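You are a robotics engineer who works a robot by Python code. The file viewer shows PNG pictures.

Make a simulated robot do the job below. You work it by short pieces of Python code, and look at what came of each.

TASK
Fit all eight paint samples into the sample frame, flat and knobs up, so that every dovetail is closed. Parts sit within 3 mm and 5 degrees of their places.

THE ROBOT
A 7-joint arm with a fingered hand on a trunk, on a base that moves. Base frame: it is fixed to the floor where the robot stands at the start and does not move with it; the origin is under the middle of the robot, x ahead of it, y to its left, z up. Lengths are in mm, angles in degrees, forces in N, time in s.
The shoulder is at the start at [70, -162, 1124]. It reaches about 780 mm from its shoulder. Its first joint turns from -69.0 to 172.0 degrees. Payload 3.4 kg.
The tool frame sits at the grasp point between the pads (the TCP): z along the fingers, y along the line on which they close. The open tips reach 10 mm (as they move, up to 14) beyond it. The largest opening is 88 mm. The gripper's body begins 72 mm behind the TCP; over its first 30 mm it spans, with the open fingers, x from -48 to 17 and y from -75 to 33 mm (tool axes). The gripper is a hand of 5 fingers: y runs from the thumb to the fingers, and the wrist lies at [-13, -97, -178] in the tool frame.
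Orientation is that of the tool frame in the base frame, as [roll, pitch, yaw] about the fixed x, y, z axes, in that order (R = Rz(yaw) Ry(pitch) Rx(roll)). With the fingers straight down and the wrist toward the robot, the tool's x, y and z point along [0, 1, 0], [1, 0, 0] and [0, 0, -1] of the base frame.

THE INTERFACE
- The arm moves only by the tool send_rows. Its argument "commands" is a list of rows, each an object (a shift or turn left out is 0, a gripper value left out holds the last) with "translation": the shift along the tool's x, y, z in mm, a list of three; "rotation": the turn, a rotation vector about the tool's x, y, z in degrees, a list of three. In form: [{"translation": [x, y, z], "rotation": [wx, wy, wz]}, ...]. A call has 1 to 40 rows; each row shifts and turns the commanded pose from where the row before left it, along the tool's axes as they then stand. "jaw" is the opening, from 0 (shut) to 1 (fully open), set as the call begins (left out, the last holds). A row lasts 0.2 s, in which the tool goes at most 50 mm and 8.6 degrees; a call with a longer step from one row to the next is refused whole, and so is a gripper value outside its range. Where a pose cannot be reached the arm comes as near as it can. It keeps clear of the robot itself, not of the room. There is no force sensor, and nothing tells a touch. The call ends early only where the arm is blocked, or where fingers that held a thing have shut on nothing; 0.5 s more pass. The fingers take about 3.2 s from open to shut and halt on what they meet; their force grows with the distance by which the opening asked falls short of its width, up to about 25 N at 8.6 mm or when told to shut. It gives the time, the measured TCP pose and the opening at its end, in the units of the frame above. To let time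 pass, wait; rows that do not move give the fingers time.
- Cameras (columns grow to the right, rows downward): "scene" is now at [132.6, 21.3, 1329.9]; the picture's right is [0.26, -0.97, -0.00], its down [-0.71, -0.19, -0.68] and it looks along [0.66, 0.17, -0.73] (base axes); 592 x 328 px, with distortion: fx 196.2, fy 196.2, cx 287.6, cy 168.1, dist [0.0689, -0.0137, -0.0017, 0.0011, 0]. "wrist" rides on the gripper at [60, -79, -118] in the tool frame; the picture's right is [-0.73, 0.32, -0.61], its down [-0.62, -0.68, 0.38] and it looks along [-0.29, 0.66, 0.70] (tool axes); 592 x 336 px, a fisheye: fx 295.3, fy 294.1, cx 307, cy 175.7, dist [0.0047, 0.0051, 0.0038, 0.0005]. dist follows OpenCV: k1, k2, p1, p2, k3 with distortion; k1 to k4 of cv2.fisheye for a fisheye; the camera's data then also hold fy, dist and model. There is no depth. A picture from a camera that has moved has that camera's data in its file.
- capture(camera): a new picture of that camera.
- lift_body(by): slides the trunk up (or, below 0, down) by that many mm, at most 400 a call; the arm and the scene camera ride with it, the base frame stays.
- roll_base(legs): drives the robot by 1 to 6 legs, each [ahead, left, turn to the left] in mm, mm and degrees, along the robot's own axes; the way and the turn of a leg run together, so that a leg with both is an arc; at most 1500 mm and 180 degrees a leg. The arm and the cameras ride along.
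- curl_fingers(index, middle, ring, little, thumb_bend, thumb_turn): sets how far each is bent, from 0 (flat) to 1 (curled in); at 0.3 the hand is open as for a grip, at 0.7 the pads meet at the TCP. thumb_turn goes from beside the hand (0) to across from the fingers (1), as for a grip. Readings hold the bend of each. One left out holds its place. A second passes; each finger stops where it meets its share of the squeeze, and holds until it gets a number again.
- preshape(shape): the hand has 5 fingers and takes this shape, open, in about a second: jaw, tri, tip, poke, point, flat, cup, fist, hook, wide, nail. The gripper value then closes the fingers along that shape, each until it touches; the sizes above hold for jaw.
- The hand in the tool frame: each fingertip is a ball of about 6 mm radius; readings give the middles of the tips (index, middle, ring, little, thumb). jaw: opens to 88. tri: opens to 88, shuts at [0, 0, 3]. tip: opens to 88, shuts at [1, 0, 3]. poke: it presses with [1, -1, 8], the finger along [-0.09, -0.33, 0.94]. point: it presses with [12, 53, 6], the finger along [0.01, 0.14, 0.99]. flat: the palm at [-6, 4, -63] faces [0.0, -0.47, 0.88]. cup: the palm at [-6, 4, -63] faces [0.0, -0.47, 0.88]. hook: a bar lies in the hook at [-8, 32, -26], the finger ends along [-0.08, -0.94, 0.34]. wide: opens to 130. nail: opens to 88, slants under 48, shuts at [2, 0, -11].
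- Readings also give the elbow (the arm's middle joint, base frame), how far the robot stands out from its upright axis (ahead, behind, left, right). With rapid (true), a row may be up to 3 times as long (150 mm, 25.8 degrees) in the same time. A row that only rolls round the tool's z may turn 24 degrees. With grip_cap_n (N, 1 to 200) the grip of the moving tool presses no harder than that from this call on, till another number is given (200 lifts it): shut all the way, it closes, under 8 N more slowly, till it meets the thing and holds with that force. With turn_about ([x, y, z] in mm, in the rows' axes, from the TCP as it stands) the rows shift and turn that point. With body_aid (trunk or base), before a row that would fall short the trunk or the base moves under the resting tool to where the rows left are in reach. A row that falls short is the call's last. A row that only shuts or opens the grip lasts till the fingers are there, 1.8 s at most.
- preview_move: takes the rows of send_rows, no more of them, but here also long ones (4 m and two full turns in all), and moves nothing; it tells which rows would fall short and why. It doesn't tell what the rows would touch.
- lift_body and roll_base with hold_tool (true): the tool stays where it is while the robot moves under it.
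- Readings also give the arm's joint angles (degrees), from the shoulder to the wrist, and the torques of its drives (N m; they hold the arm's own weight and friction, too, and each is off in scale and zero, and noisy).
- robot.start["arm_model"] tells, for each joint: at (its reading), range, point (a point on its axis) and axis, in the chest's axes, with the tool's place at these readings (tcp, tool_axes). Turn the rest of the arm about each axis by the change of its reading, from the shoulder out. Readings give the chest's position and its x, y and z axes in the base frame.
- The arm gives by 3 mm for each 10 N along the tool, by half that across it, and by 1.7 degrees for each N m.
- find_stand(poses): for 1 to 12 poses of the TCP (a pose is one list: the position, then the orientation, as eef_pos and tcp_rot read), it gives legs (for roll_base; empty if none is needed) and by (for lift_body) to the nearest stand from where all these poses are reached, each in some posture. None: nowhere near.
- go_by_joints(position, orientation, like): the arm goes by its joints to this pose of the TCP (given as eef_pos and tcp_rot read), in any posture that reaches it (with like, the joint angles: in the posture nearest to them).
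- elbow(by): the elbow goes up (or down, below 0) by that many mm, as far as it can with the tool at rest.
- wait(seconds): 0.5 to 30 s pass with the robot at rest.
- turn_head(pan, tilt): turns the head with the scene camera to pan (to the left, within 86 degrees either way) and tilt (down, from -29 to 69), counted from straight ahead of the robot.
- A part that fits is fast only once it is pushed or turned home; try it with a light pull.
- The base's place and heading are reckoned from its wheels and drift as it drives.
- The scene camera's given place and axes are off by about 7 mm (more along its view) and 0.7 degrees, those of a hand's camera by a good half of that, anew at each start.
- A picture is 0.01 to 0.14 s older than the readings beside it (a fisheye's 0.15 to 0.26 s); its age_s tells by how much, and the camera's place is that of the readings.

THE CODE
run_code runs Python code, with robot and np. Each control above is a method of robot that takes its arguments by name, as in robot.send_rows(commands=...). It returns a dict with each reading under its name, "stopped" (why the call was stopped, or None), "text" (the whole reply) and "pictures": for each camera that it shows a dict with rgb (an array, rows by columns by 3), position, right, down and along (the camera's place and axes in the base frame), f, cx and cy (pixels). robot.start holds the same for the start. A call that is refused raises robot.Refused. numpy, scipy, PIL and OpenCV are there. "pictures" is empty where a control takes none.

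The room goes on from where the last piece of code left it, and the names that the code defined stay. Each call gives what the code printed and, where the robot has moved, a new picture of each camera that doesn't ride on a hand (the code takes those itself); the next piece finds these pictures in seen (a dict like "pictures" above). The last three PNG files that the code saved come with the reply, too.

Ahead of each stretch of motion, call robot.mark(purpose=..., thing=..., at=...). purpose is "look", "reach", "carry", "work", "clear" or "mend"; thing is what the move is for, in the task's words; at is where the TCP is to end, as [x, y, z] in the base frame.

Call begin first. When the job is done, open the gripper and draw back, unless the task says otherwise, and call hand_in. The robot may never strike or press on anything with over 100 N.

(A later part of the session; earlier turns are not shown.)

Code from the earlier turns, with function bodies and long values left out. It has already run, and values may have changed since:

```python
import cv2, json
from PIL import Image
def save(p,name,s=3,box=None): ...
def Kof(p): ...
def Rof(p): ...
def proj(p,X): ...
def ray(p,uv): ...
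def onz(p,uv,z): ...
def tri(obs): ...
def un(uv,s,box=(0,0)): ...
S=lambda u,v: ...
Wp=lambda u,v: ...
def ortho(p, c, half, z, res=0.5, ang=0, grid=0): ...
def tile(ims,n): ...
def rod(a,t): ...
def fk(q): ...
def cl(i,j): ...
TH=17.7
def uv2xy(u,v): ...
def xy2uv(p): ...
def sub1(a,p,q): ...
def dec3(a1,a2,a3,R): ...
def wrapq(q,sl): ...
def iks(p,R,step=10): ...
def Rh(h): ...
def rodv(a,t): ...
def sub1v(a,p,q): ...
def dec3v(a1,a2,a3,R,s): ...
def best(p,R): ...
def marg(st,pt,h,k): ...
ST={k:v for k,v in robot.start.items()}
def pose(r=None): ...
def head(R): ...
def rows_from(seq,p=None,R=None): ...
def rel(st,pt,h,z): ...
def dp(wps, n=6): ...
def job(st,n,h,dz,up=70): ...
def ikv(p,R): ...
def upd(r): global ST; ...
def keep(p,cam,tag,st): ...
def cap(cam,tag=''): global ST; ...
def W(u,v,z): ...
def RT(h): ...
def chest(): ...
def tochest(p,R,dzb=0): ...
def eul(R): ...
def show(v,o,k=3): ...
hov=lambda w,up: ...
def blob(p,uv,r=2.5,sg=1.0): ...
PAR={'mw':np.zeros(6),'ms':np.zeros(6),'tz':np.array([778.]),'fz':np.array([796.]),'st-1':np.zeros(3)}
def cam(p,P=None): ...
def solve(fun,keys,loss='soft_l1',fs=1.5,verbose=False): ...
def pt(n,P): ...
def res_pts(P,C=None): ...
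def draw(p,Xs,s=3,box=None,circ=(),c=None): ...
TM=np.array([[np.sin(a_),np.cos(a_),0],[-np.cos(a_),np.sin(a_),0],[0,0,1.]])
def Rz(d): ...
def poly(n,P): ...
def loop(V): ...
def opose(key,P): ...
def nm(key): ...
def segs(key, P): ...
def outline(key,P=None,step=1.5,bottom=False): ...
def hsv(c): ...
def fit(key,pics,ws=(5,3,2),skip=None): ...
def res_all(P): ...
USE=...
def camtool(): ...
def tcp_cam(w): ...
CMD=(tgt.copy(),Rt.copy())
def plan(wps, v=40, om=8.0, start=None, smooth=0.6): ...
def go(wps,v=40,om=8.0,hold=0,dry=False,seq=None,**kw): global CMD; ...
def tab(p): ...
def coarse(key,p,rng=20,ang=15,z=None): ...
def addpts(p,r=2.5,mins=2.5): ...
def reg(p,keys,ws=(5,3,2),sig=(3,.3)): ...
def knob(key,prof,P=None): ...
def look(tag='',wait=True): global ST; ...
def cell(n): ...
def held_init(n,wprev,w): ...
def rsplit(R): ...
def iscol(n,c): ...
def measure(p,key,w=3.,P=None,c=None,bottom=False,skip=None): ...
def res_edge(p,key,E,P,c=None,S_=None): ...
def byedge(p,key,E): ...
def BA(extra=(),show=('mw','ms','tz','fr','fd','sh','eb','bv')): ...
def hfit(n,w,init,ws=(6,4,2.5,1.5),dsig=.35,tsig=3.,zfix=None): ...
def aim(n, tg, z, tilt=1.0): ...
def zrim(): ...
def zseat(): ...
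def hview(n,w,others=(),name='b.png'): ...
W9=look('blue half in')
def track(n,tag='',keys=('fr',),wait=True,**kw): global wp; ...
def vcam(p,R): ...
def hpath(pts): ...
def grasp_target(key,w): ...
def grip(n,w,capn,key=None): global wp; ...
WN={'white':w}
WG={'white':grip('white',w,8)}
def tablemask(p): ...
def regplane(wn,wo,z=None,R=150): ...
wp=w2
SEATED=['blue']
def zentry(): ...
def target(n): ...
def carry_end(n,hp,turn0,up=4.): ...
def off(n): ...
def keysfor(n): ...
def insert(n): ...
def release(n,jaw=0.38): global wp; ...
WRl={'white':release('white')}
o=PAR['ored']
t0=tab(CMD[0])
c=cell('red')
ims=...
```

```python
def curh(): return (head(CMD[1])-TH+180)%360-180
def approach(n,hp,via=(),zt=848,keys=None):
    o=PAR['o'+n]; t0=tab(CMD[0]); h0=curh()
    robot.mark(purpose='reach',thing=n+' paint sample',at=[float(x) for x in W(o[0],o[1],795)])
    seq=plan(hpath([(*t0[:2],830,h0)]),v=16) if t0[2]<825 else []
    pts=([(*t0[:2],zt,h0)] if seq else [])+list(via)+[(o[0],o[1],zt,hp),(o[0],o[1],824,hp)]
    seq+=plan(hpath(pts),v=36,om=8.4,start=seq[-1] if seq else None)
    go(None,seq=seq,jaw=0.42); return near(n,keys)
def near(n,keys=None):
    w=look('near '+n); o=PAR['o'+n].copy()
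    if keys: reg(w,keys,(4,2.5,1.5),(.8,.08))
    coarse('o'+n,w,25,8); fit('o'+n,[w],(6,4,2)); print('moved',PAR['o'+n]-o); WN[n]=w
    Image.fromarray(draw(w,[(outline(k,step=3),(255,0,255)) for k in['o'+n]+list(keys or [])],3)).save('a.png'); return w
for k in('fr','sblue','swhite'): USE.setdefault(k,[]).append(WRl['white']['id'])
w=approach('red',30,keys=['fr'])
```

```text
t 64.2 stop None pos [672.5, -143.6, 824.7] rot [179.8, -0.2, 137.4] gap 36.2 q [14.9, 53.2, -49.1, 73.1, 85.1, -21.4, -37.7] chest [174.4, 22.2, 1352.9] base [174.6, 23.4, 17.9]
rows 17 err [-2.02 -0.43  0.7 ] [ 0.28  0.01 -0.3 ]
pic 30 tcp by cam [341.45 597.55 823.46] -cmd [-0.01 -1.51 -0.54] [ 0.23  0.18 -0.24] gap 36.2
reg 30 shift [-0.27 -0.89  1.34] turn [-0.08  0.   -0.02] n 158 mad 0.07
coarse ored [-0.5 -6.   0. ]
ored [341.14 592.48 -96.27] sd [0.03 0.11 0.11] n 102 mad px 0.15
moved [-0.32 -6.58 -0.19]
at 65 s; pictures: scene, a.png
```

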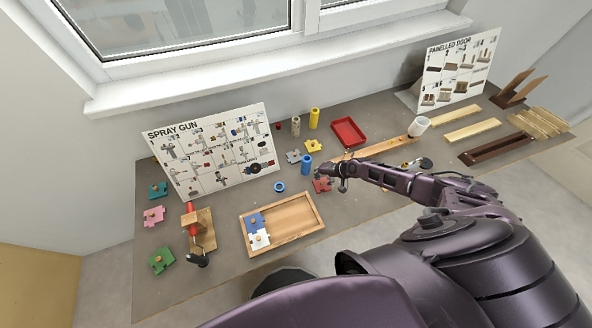

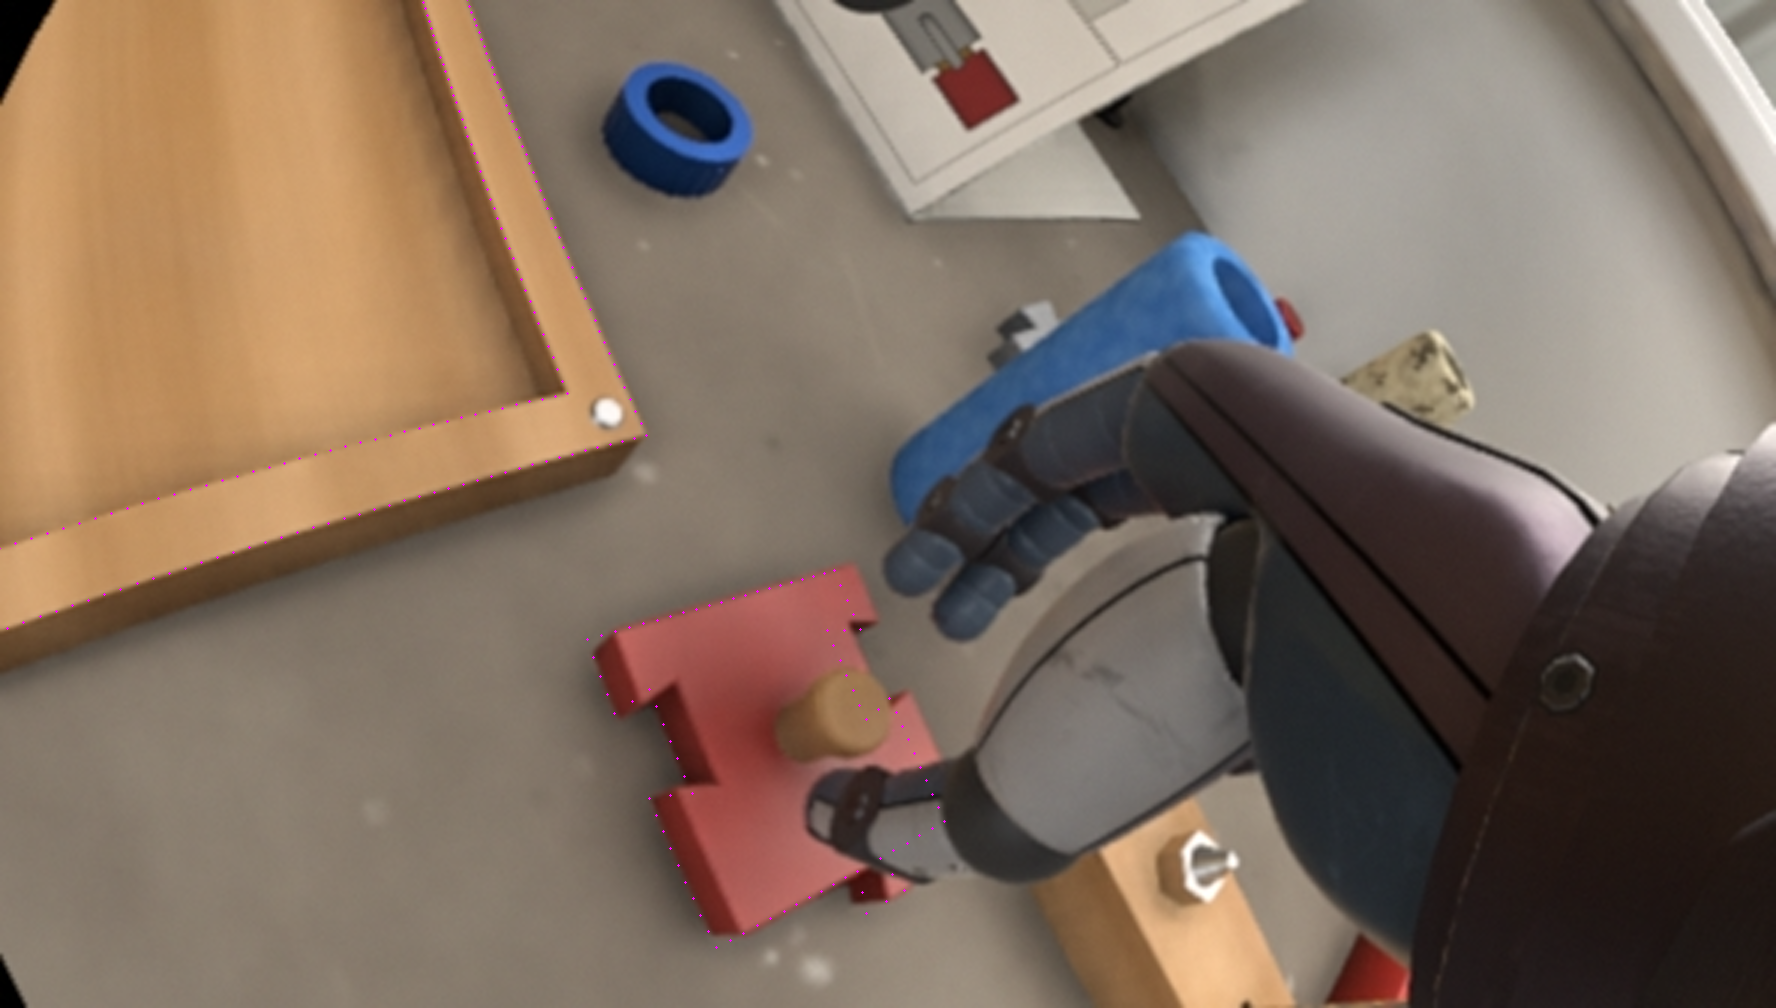

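```python
def coarse(key,p,rng=20,ang=15,z=None):
    c=cam(p); x=PAR[key]; t,R=opose(key,PAR); im=ortho(c,TM@t,80,t[2],0.5,TH); m=iscol(nm(key),im.reshape(-1,3)).reshape(im.shape[:2]).astype(np.float32); bs=None
    a0=x[2] if len(x)==3 else x[3]; cp=tab(c['position'])-t
    for a in np.arange(-ang,ang+.1,1):
        V0=poly(nm(key),PAR)@Rz(a0+a)[:2,:2].T; n=int((80-rng)*4); T=np.zeros((n,n),np.uint8)
        for d in np.linspace(0,PAR['sh'][8],15):
            V=V0+(cp[:2]-V0)*d/(cp[2]+d); cv2.fillPoly(T,[np.round((np.c_[V[:,0],-V[:,1]]*2+n/2-.5)*16).astype(np.int32)],1,shift=4)
        sc=cv2.matchTemplate(m,T.astype(np.float32),cv2.TM_CCORR); i=np.unravel_index(sc.argmax(),sc.shape)
        if bs is None or sc[i]>bs[0]: bs=(sc[i],i[1]/2-rng,rng-i[0]/2,a)
    x=x.copy(); x[:2]+=bs[1:3]; x[2 if len(x)==3 else 3]+=bs[3]; PAR[key]=x; print('coarse',key,np.array(bs[1:]))
coarse('ored',w); fit('ored',[w],(4,2))
assert np.linalg.norm(PAR['ored'][:2]-[341.4,599])<1.5
USE['ored'].append(w['id']); USE['fr'].append(w['id']); addpts(w,1.5); JS=(.8,.06)
BA(['ored','swhite','sblue'])
def grip(n,w,capn=8,key=None,keys=None):
    global wp
    key=key or 'o'+n; g=grasp_target(key,w); print('grasp at',tab(g))
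    go([(np.r_[g[:2],g[2]+18],CMD[1]),(g,CMD[1])],v=14)
    upd(robot.send_rows(commands=[{}],jaw=0,grip_cap_n=capn))
    w2=look(n+' gripped'); WG[n]=wp=w2
    if keys: reg(w2,keys,(5,3,1.5),(1,.08))
    else: regplane(w2,w)
    t,_=opose(key,PAR); print('lay at',t,PAR[key][2])
    hfit(n,w2,np.r_[t,PAR[key][2],0,0],(7,5,4,2.5,1.5),dsig=3); zf=PAR['h'+n][2]
    if np.abs(PAR['h'+n][4:]).max()<1.5: hfit(n,w2,PAR['h'+n],(2.5,1.5),zfix=(t[2]+zf)/2)
    print('t',ST['t'],np.array(ST['fingertips'])[[0,1,4]].tolist(),ST['bend']); hview(n,w2); return w2
grip('red',w,keys=['fr']);
```

```text
coarse ored [0.5 6.  0. ]
ored [341.84 598.75 -96.23] sd [0.03 0.04 0.08] n 125 mad px 0.14
[('tL', [0.1, 0.1])]
mw [ 0.19  1.81 -2.82  0.22 -0.03  0.06] [1.62 1.04 1.84 0.05 0.04 0.06]
ms [ 3.35  1.03 10.81 -0.15 -0.07  0.04] [0.9  1.83 2.27 0.09 0.08 0.08]
tz [768.05] [2.66]
fr [123.58 515.36  -0.46 787.99] [0.34 0.34 0.08 2.65]
fd [132.28  66.33  13.86  12.12] [0.16 0.09 0.05 0.08]
sh [32.28  8.13  9.09  8.89  8.46  4.56  1.57  2.39 14.54] [0.05 0.04 0.03 0.04 0.04 0.04 0.08 0.1  0.1 ]
eb [-0.06  0.18] [0.05 0.18]
bv [0.   0.36] [0.13 0.13]
ored [341.93 599.03 -96.11] [0.41 0.4  0.09]
swhite [ 24.35 483.04  -0.5 ] [0.39 0.41 0.1 ]
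sblue [ 25.15 549.53  -0.81] [0.41 0.43 0.1 ]
cost 897.666464667262 time 9.11722183227539
grasp at [341.78 601.08 794.4 ]
t 65.8 stop None pos [676.9, -142.6, 795.2] rot [179.8, -0.1, 137.5] gap 36.2 q [15.1, 47.1, -46.4, 63.3, 93.1, -22.4, -51.7] chest [174.3, 22.2, 1352.9] base [174.6, 23.4, 17.9]
rows 4 err [0.36 0.25 0.8 ] [ 0.22 -0.06 -0.2 ]
t 68.0 stop None pos [677.2, -142.2, 795.5] rot [179.8, 0.0, 137.5] gap 3.8 q [15.1, 47.1, -46.4, 63.2, 93.1, -22.4, -51.6] chest [173.8, 21.3, 1353.2] base [174.7, 23.4, 17.9]
pic 31 tcp by cam [342.09 600.27 795.88] -cmd [ 0.31 -0.81  1.48] [ 0.17  0.1  -0.3 ] gap 3.6
reg 31 shift [-0.07 -0.2  -0.22] turn [-0.01 -0.    0.03] n 129 mad 0.08
lay at [341.93 599.03 782.59] -96.10911655145965
hred [341.57 599.67 782.26 -96.01  -0.07   0.04] n 185 mad 0.15 dist 166.03 -> 166.65
hred [341.58 599.6  782.4  -96.05   0.04   0.01] n 185 mad 0.16 dist 166.65 -> 166.50
t 68.5 [[9.1, 7.1, 3.0], [-7.2, 7.0, 4.1], [0.6, -11.6, 2.9]] [0.68, 0.69, 1.0, 1.0, 0.67, 1.0]
at 68 s; pictures: scene, b.png
```

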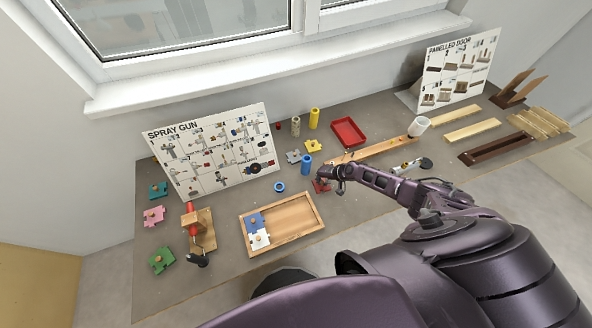

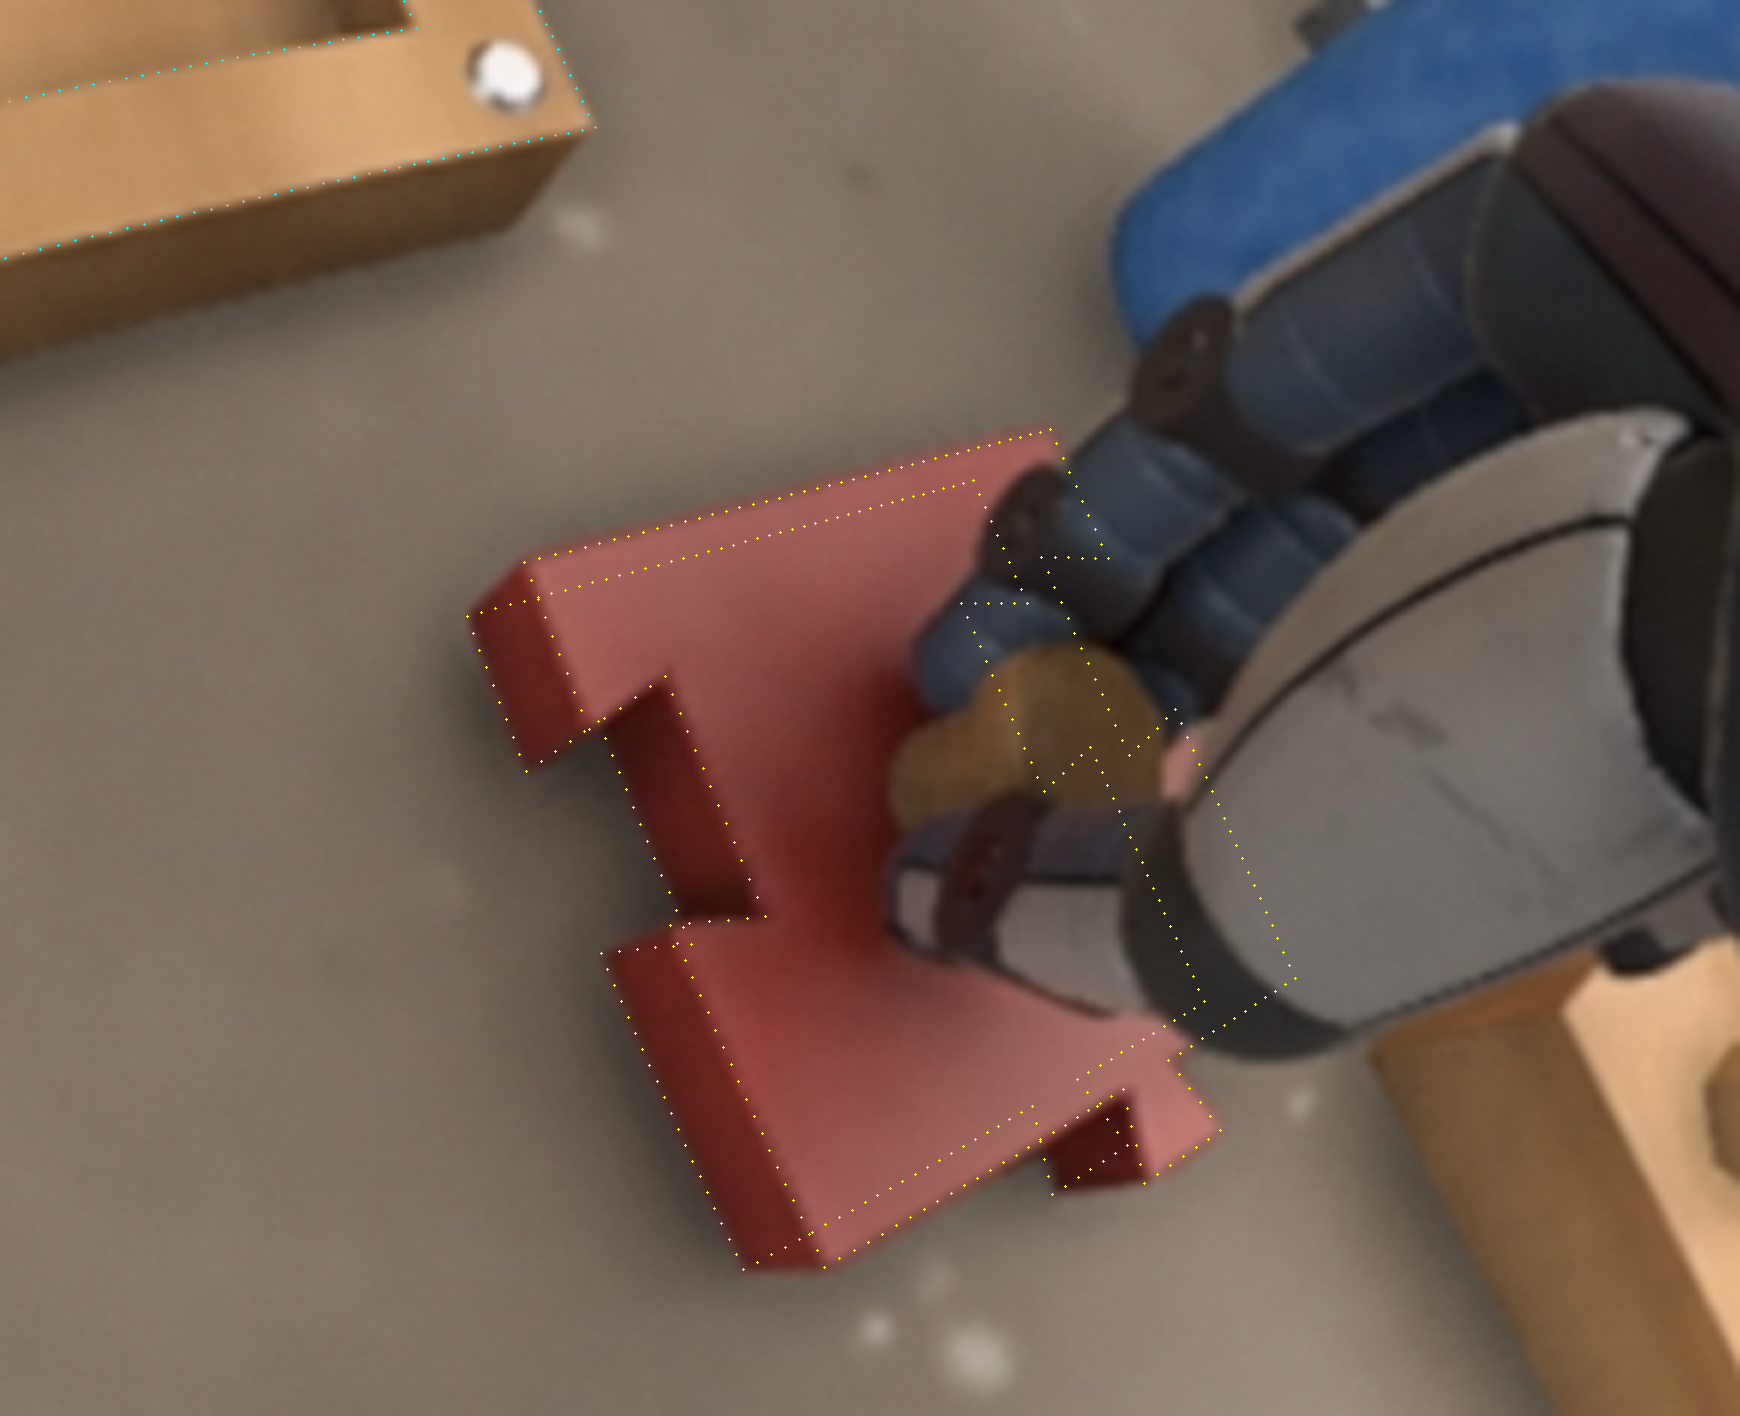

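```python
def carry(n,turn0,via=None,zt=846,v=30):
    t0=tab(CMD[0]); hp=curh(); e=carry_end(n,hp,turn0); print('end',e)
    robot.mark(purpose='carry',thing=n+' paint sample',at=[float(x) for x in W(e[0],e[1],803)])
    seq=plan(hpath([(*t0[:2],812,hp)]),v=10) if t0[2]<805 else []
    dv=e[:2]-t0[:2]; dv=dv/np.linalg.norm(dv)*10
    seq+=plan(hpath((via or [(*(t0[:2]+dv),zt,hp)])+[(*(e[:2]-dv*.5),zt+4,e[3]),e]),v=v,om=8.4,start=seq[-1] if seq else None)
    go(None,seq=seq); over(n)
def over(n):
    track(n,n+' over place',keysfor(n),ws=(8,6,4,2.5,1.5)); hview(n,wp,keysfor(n)[1:]); off(n)
    Image.fromarray(draw(wp,[(outline(k,step=3),(0,255,255)) for k in keysfor(n)],3)).save('a.png')
carry('red',96)
```

```text
end [154.8  482.17 820.96 125.59]
t 72.5 stop None pos [505.5, -1.8, 820.8] rot [179.9, 0.1, -127.2] gap 5.3 q [27.8, 39.1, -68.3, 81.1, 87.2, -64.2, -100.7] chest [174.0, 21.4, 1355.6] base [174.6, 23.4, 17.9]
rows 18 err [-0.91 -0.92 -0.16] [ 0.14  0.02 -0.49]
pic 32 tcp by cam [155.67 481.56 820.63] -cmd [ 0.86 -0.62 -0.33] [-0.    0.19 -0.16] gap 5.3
reg 32 shift [-0.99  0.6  -0.46] turn [ 0.06 -0.13 -0.26] n 167 mad 0.12
rigid [155.49 482.4  806.69  -0.6    0.16  -0.07]
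hred [155.94 482.18 808.18  -3.07  -1.35   0.24] n 176 mad 0.13 dist 166.50 -> 165.05
t 73.0 [[9.1, 8.4, 2.9], [-7.1, 5.7, 2.8], [0.6, -12.3, 3.4]] [0.69, 0.7, 1.0, 1.0, 0.66, 1.0]
OFF bottom [-0.42 -0.29 -2.61] above entry 3.22 above seat 17.76 tilt [-1.35  0.24]
at 73 s; pictures: scene, b.png, a.png
```

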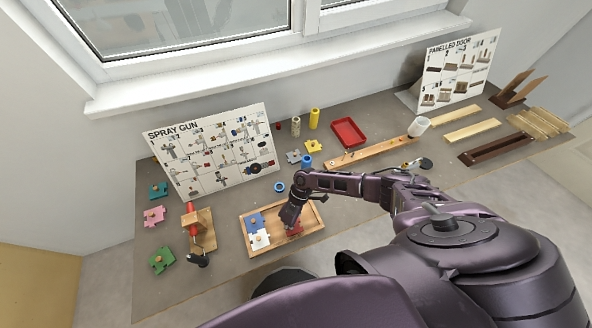

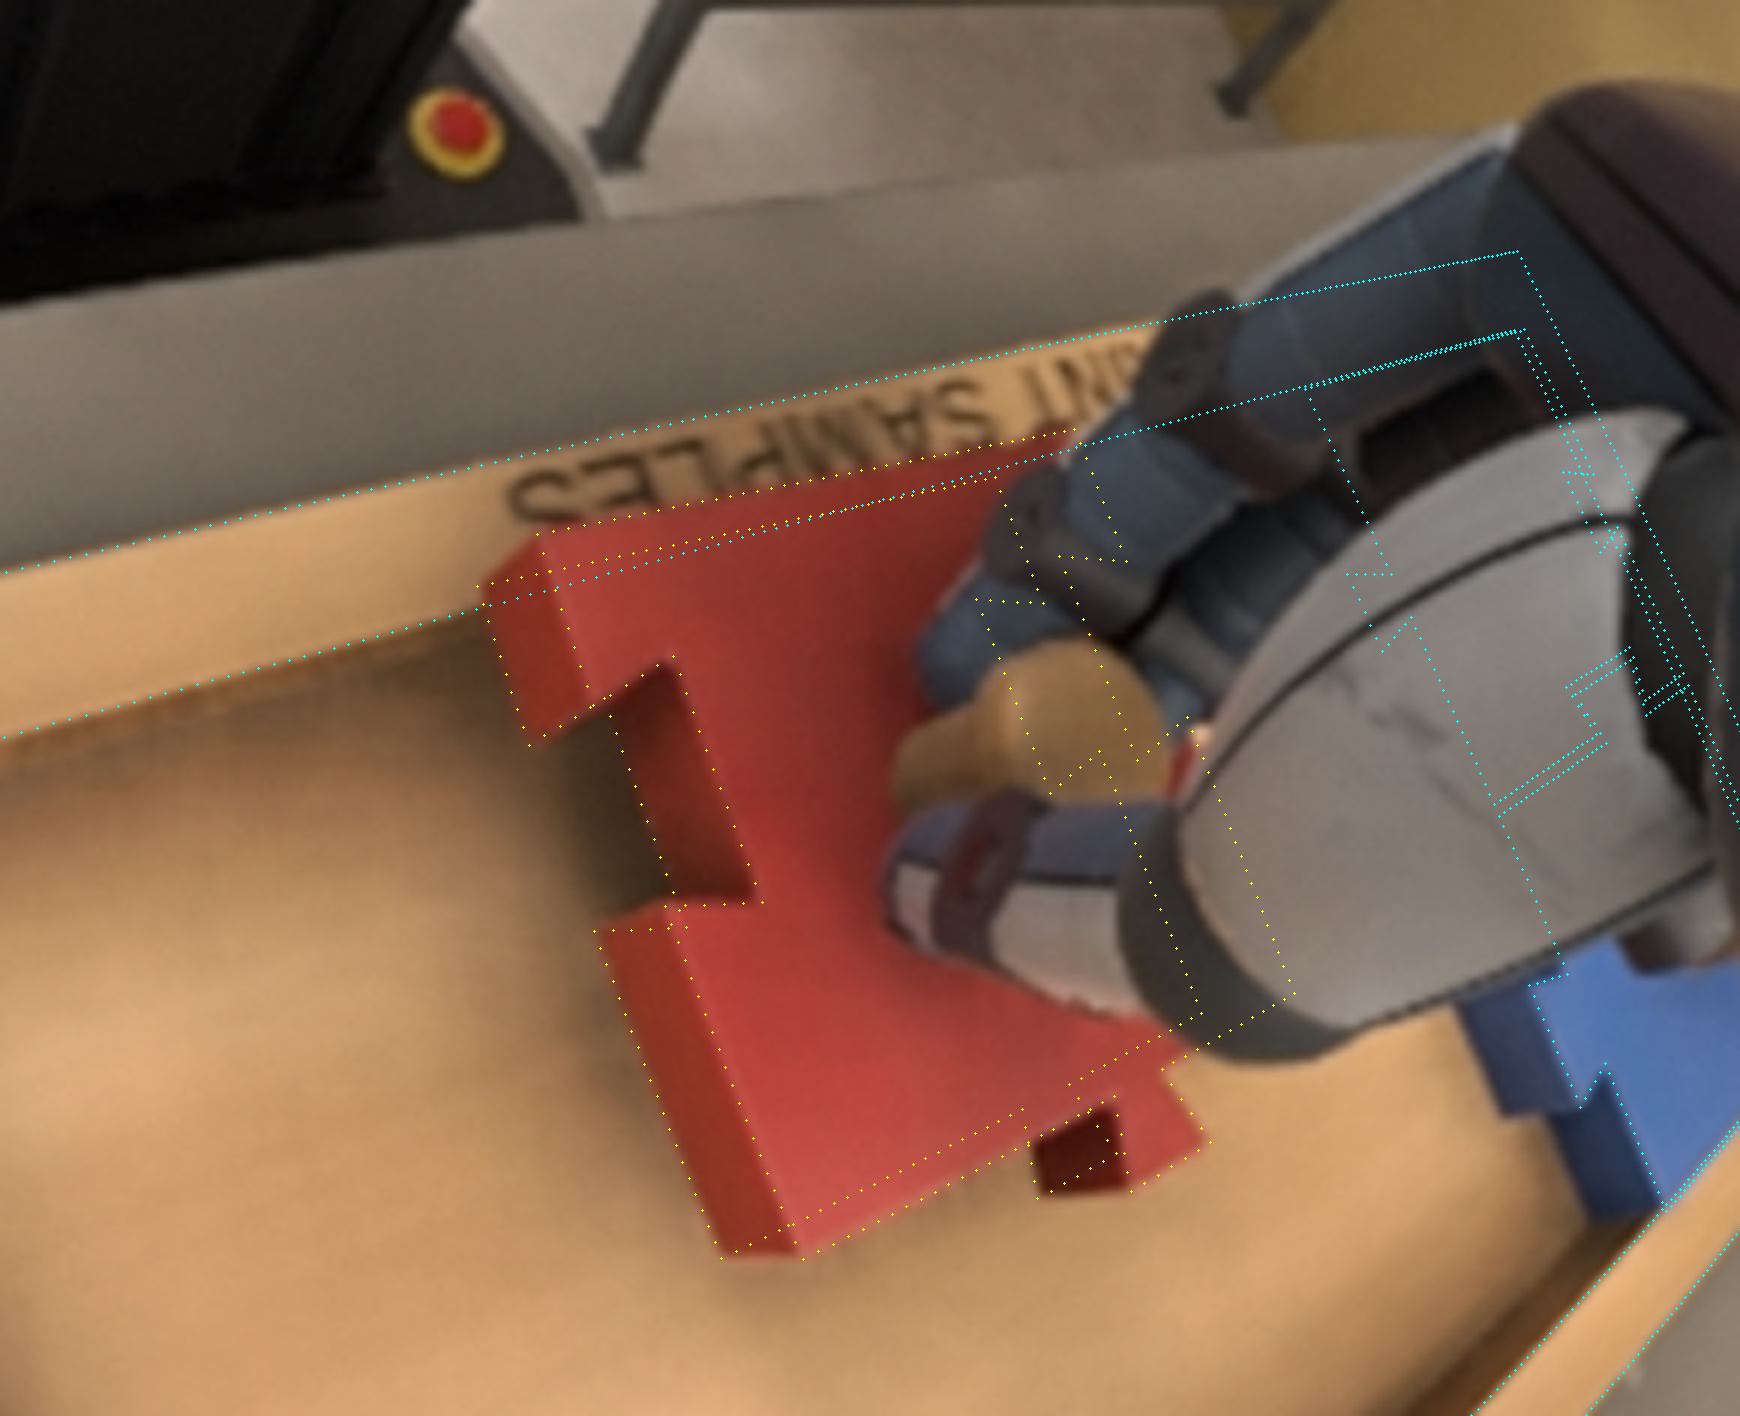

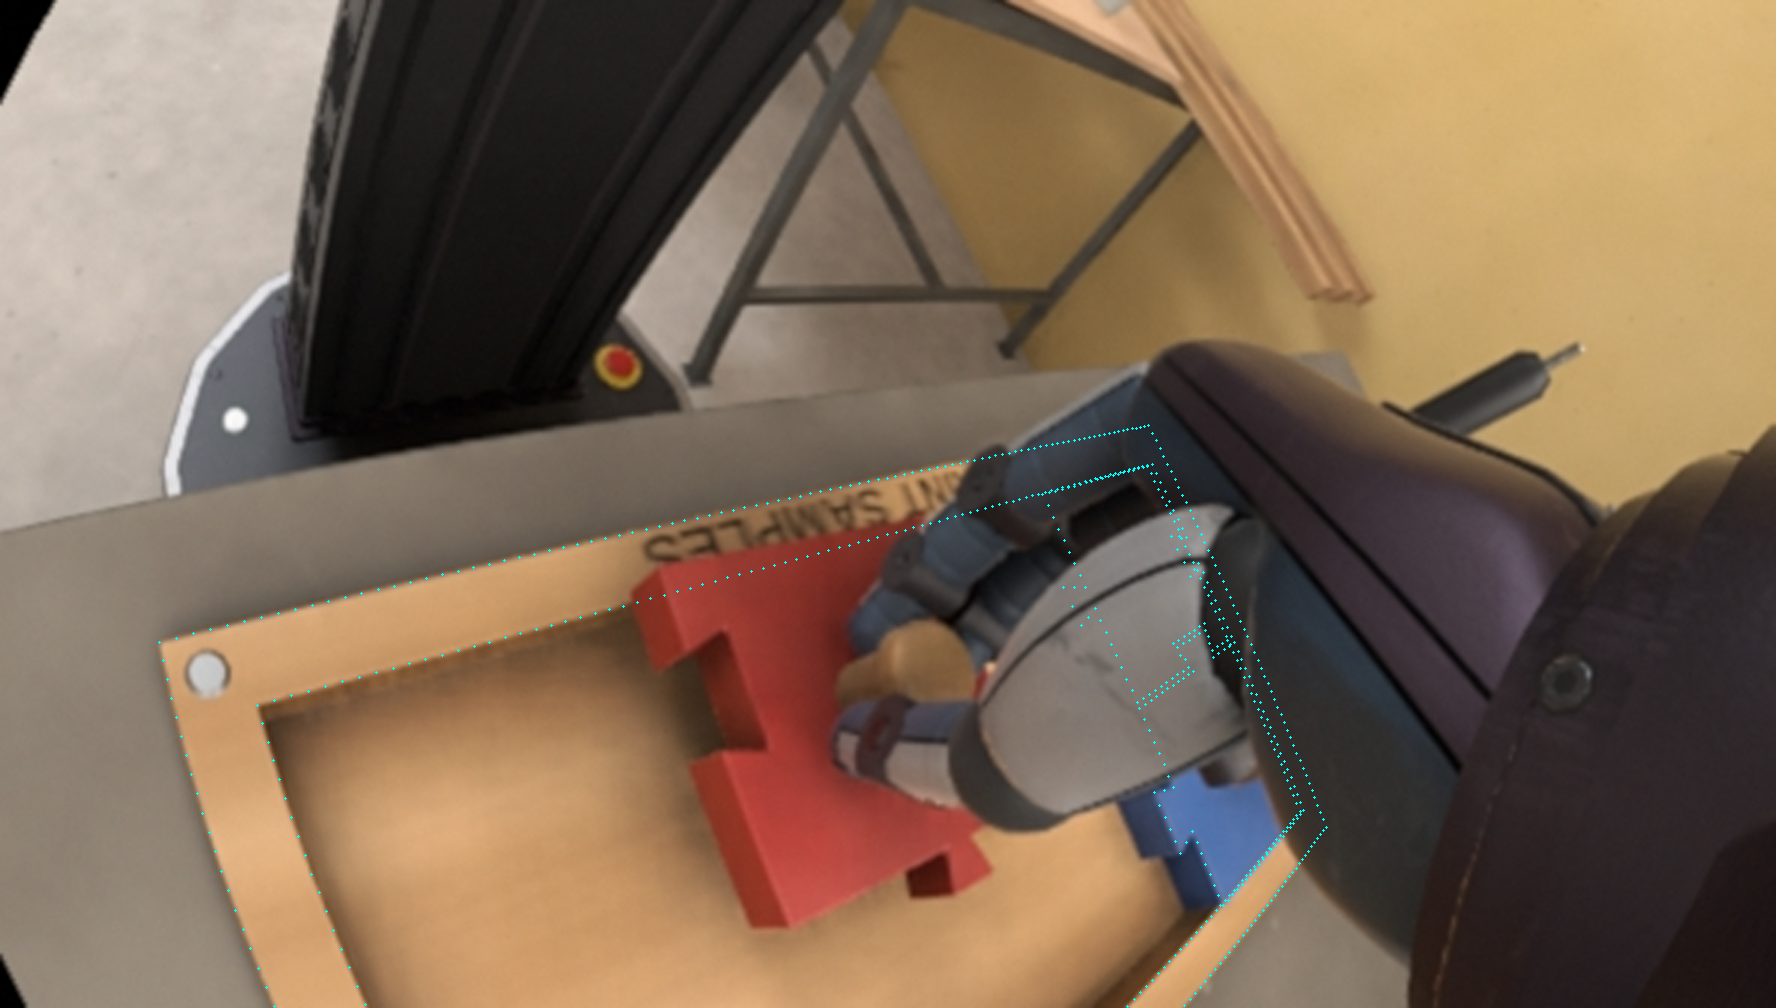

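```python
def track(n,tag='',keys=('fr',),wait=True,**kw):
    global wp
    w=look(tag,wait); reg(w,list(keys),(5,3,1.5),(1,.13)); i0=held_init(n,wp,w); print('rigid',i0); hfit(n,w,i0,**{'dsig':.4,**kw}); wp=w
    print('t',ST['t'],np.array(ST['fingertips'])[[0,1,4]].tolist(),ST['bend']); return w
n='red'; WO={'red':wp}
go([aim(n,target(n)+[0,.3,0],zentry()-.5,.8),aim(n,target(n)+[0,.3,0],zseat()+5,.8)],v=2.5,om=1.2)
track(n,'red entering',keysfor(n)); off(n)
if np.abs(PAR['hred'][4:]).max()<2:
    go([aim(n,target(n),zseat(),0)],v=3,om=1); track(n,'red down',keysfor(n)); off(n)
hview(n,wp,keysfor(n)[1:])
```

```text
t 74.8 stop None pos [506.1, 0.2, 806.6] rot [-179.2, 0.8, -124.3] gap 4.8 q [27.8, 37.2, -69.1, 78.1, 86.0, -64.1, -104.3] chest [173.9, 21.5, 1355.5] base [174.6, 23.4, 17.9]
rows 7 err [-0.36  1.41 -1.6 ] [ 0.02 -0.03 -0.2 ]
pic 33 tcp by cam [153.56 481.99 807.15] -cmd [-1.57 -0.13 -1.04] [-0.04  0.06 -0.09] gap 4.7
reg 33 shift [-0.32  1.12  0.06] turn [ 0.11 -0.23  0.03] n 171 mad 0.13
rigid [154.8  483.   795.05  -0.1   -0.26  -0.2 ]
hred [154.8  483.27 795.17   2.5   -1.48  -0.22] n 178 mad 0.14 dist 165.05 -> 164.95
t 75.3 [[8.1, 6.8, 3.0], [-7.1, 5.7, 2.8], [-0.4, -12.3, 2.9]] [0.69, 0.7, 1.0, 1.0, 0.67, 1.0]
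OFF bottom [-1.44  0.77  2.96] above entry -9.80 above seat 4.75 tilt [-1.48 -0.22]
t 76.5 stop None pos [505.7, -1.9, 803.8] rot [-179.3, 0.9, -127.0] gap 4.3 q [26.7, 37.6, -68.3, 77.9, 86.2, -62.4, -103.3] chest [173.9, 21.3, 1355.6] base [174.7, 23.4, 17.9]
rows 4 err [-0.09  1.03  0.35] [ 0.15 -0.01  0.05]
pic 34 tcp by cam [153.82 481.46 803.48] -cmd [-2.74  0.5   0.04] [0.04 0.14 0.07] gap 4.3
reg 34 shift [ 0.73  0.77 -0.08] turn [ 0.01 -0.25  0.12] n 163 mad 0.13
rigid [156.08 482.   791.33  -0.21  -1.5   -0.09]
hred [156.31 481.85 791.55  -0.55  -1.09   0.26] n 174 mad 0.12 dist 164.95 -> 164.64
t 77.0 [[8.1, 6.8, 3.0], [-7.1, 5.7, 2.8], [-0.4, -12.3, 2.9]] [0.69, 0.7, 1.0, 1.0, 0.68, 1.0]
OFF bottom [-0.05 -0.55 -0.09] above entry -13.42 above seat 1.13 tilt [-1.09  0.26]
at 77 s; pictures: scene, b.png
```

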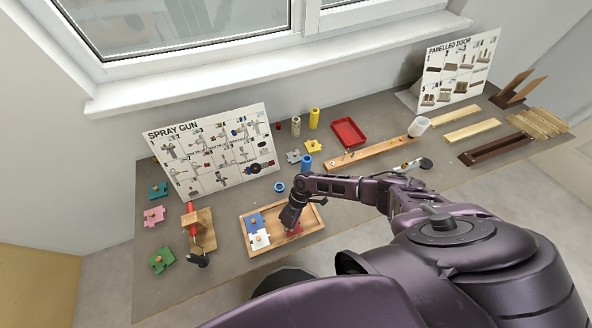

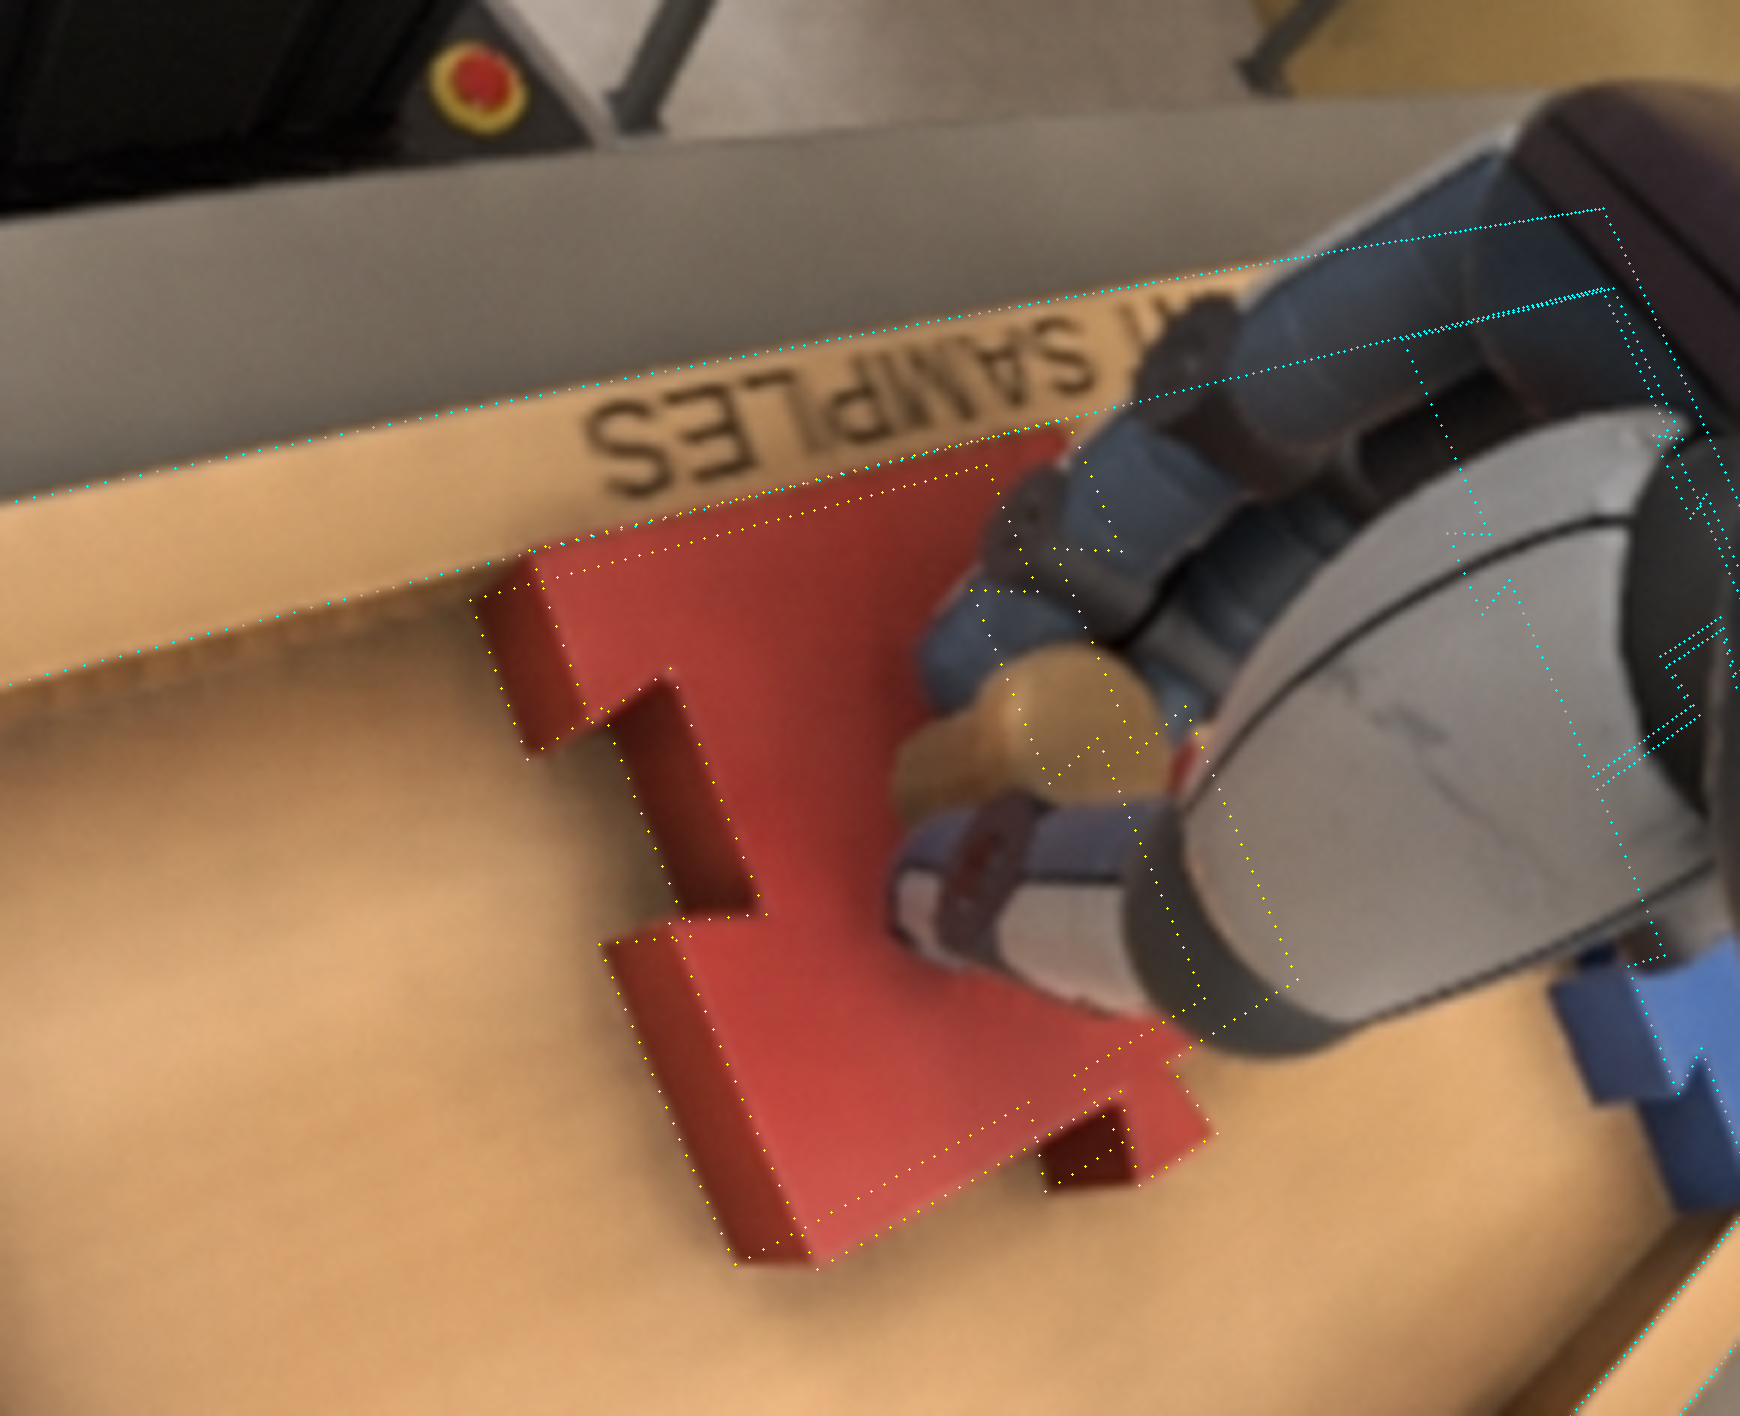

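```python
go([aim(n,target(n),zseat()-.3,0)],v=3,om=1); track(n,'red down',keysfor(n)); e=off(n)
if np.abs(e[:2]).max()<.6 and abs(e[2])<.8:
    WRl[n]=release(n)
else: hview(n,wp,keysfor(n)[1:])
```

```text
t 77.3 stop None pos [505.7, -1.8, 803.7] rot [-179.3, 0.9, -126.9] gap 4.3 q [26.8, 37.5, -68.3, 77.8, 86.2, -62.4, -103.4] chest [173.6, 21.4, 1355.6] base [174.7, 23.4, 17.9]
rows 1 err [-0.35  1.04  1.68] [ 0.15 -0.01  0.07]
pic 35 tcp by cam [153.91 481.53 803.46] -cmd [-2.65  0.3   1.44] [ 0.06  0.18 -0.01] gap 4.3
reg 35 shift [ 0.68  0.78 -0.11] turn [ 0.03 -0.26  0.13] n 163 mad 0.12
rigid [156.3  481.97 791.49  -0.53  -1.06   0.3 ]
hred [156.25 481.92 791.71  -0.62  -1.1    0.24] n 174 mad 0.13 dist 164.64 -> 164.49
t 77.8 [[8.1, 6.8, 3.0], [-7.9, 7.8, 2.9], [-0.4, -12.3, 2.9]] [0.69, 0.69, 1.0, 1.0, 0.68, 1.0]
OFF bottom [-0.1  -0.48 -0.16] above entry -13.25 above seat 1.29 tilt [-1.1   0.24]
t 78.1 stop None pos [505.8, -1.8, 803.7] rot [-179.3, 0.9, -126.9] gap 4.3 q [26.8, 37.5, -68.3, 77.7, 86.3, -62.5, -103.5] chest [173.1, 22.6, 1355.0] base [174.6, 23.4, 17.9]
rows 1 err [-0.25  1.04  2.97] [ 0.15 -0.01  0.07]
t 80.4 stop None pos [505.3, -0.9, 802.9] rot [-179.8, 0.7, -127.1] gap 33.8 q [26.8, 37.3, -68.2, 77.2, 86.8, -62.7, -104.0] chest [173.1, 22.6, 1355.0] base [174.6, 23.4, 17.9]
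pic 36 tcp by cam [154.69 481.76 803.17] -cmd [-1.87  0.53  2.44] [-0.21  0.37 -0.07] gap 33.2
reg 36 shift [-0.07  0.58 -0.46] turn [-0.04 -0.11  0.11] n 160 mad 0.12
sred [155.89 481.47  -0.53] sd [0.05 0.04 0.1 ] n 107 mad px 0.17
hred [156.52 481.9  791.93  -0.43  -1.27   0.56] n 162 mad 0.10 dist 165.21 -> 163.64
seat 790.421691745575 off cell [-0.4  -0.65 -0.08]
at 81 s; pictures: scene, b.png
```

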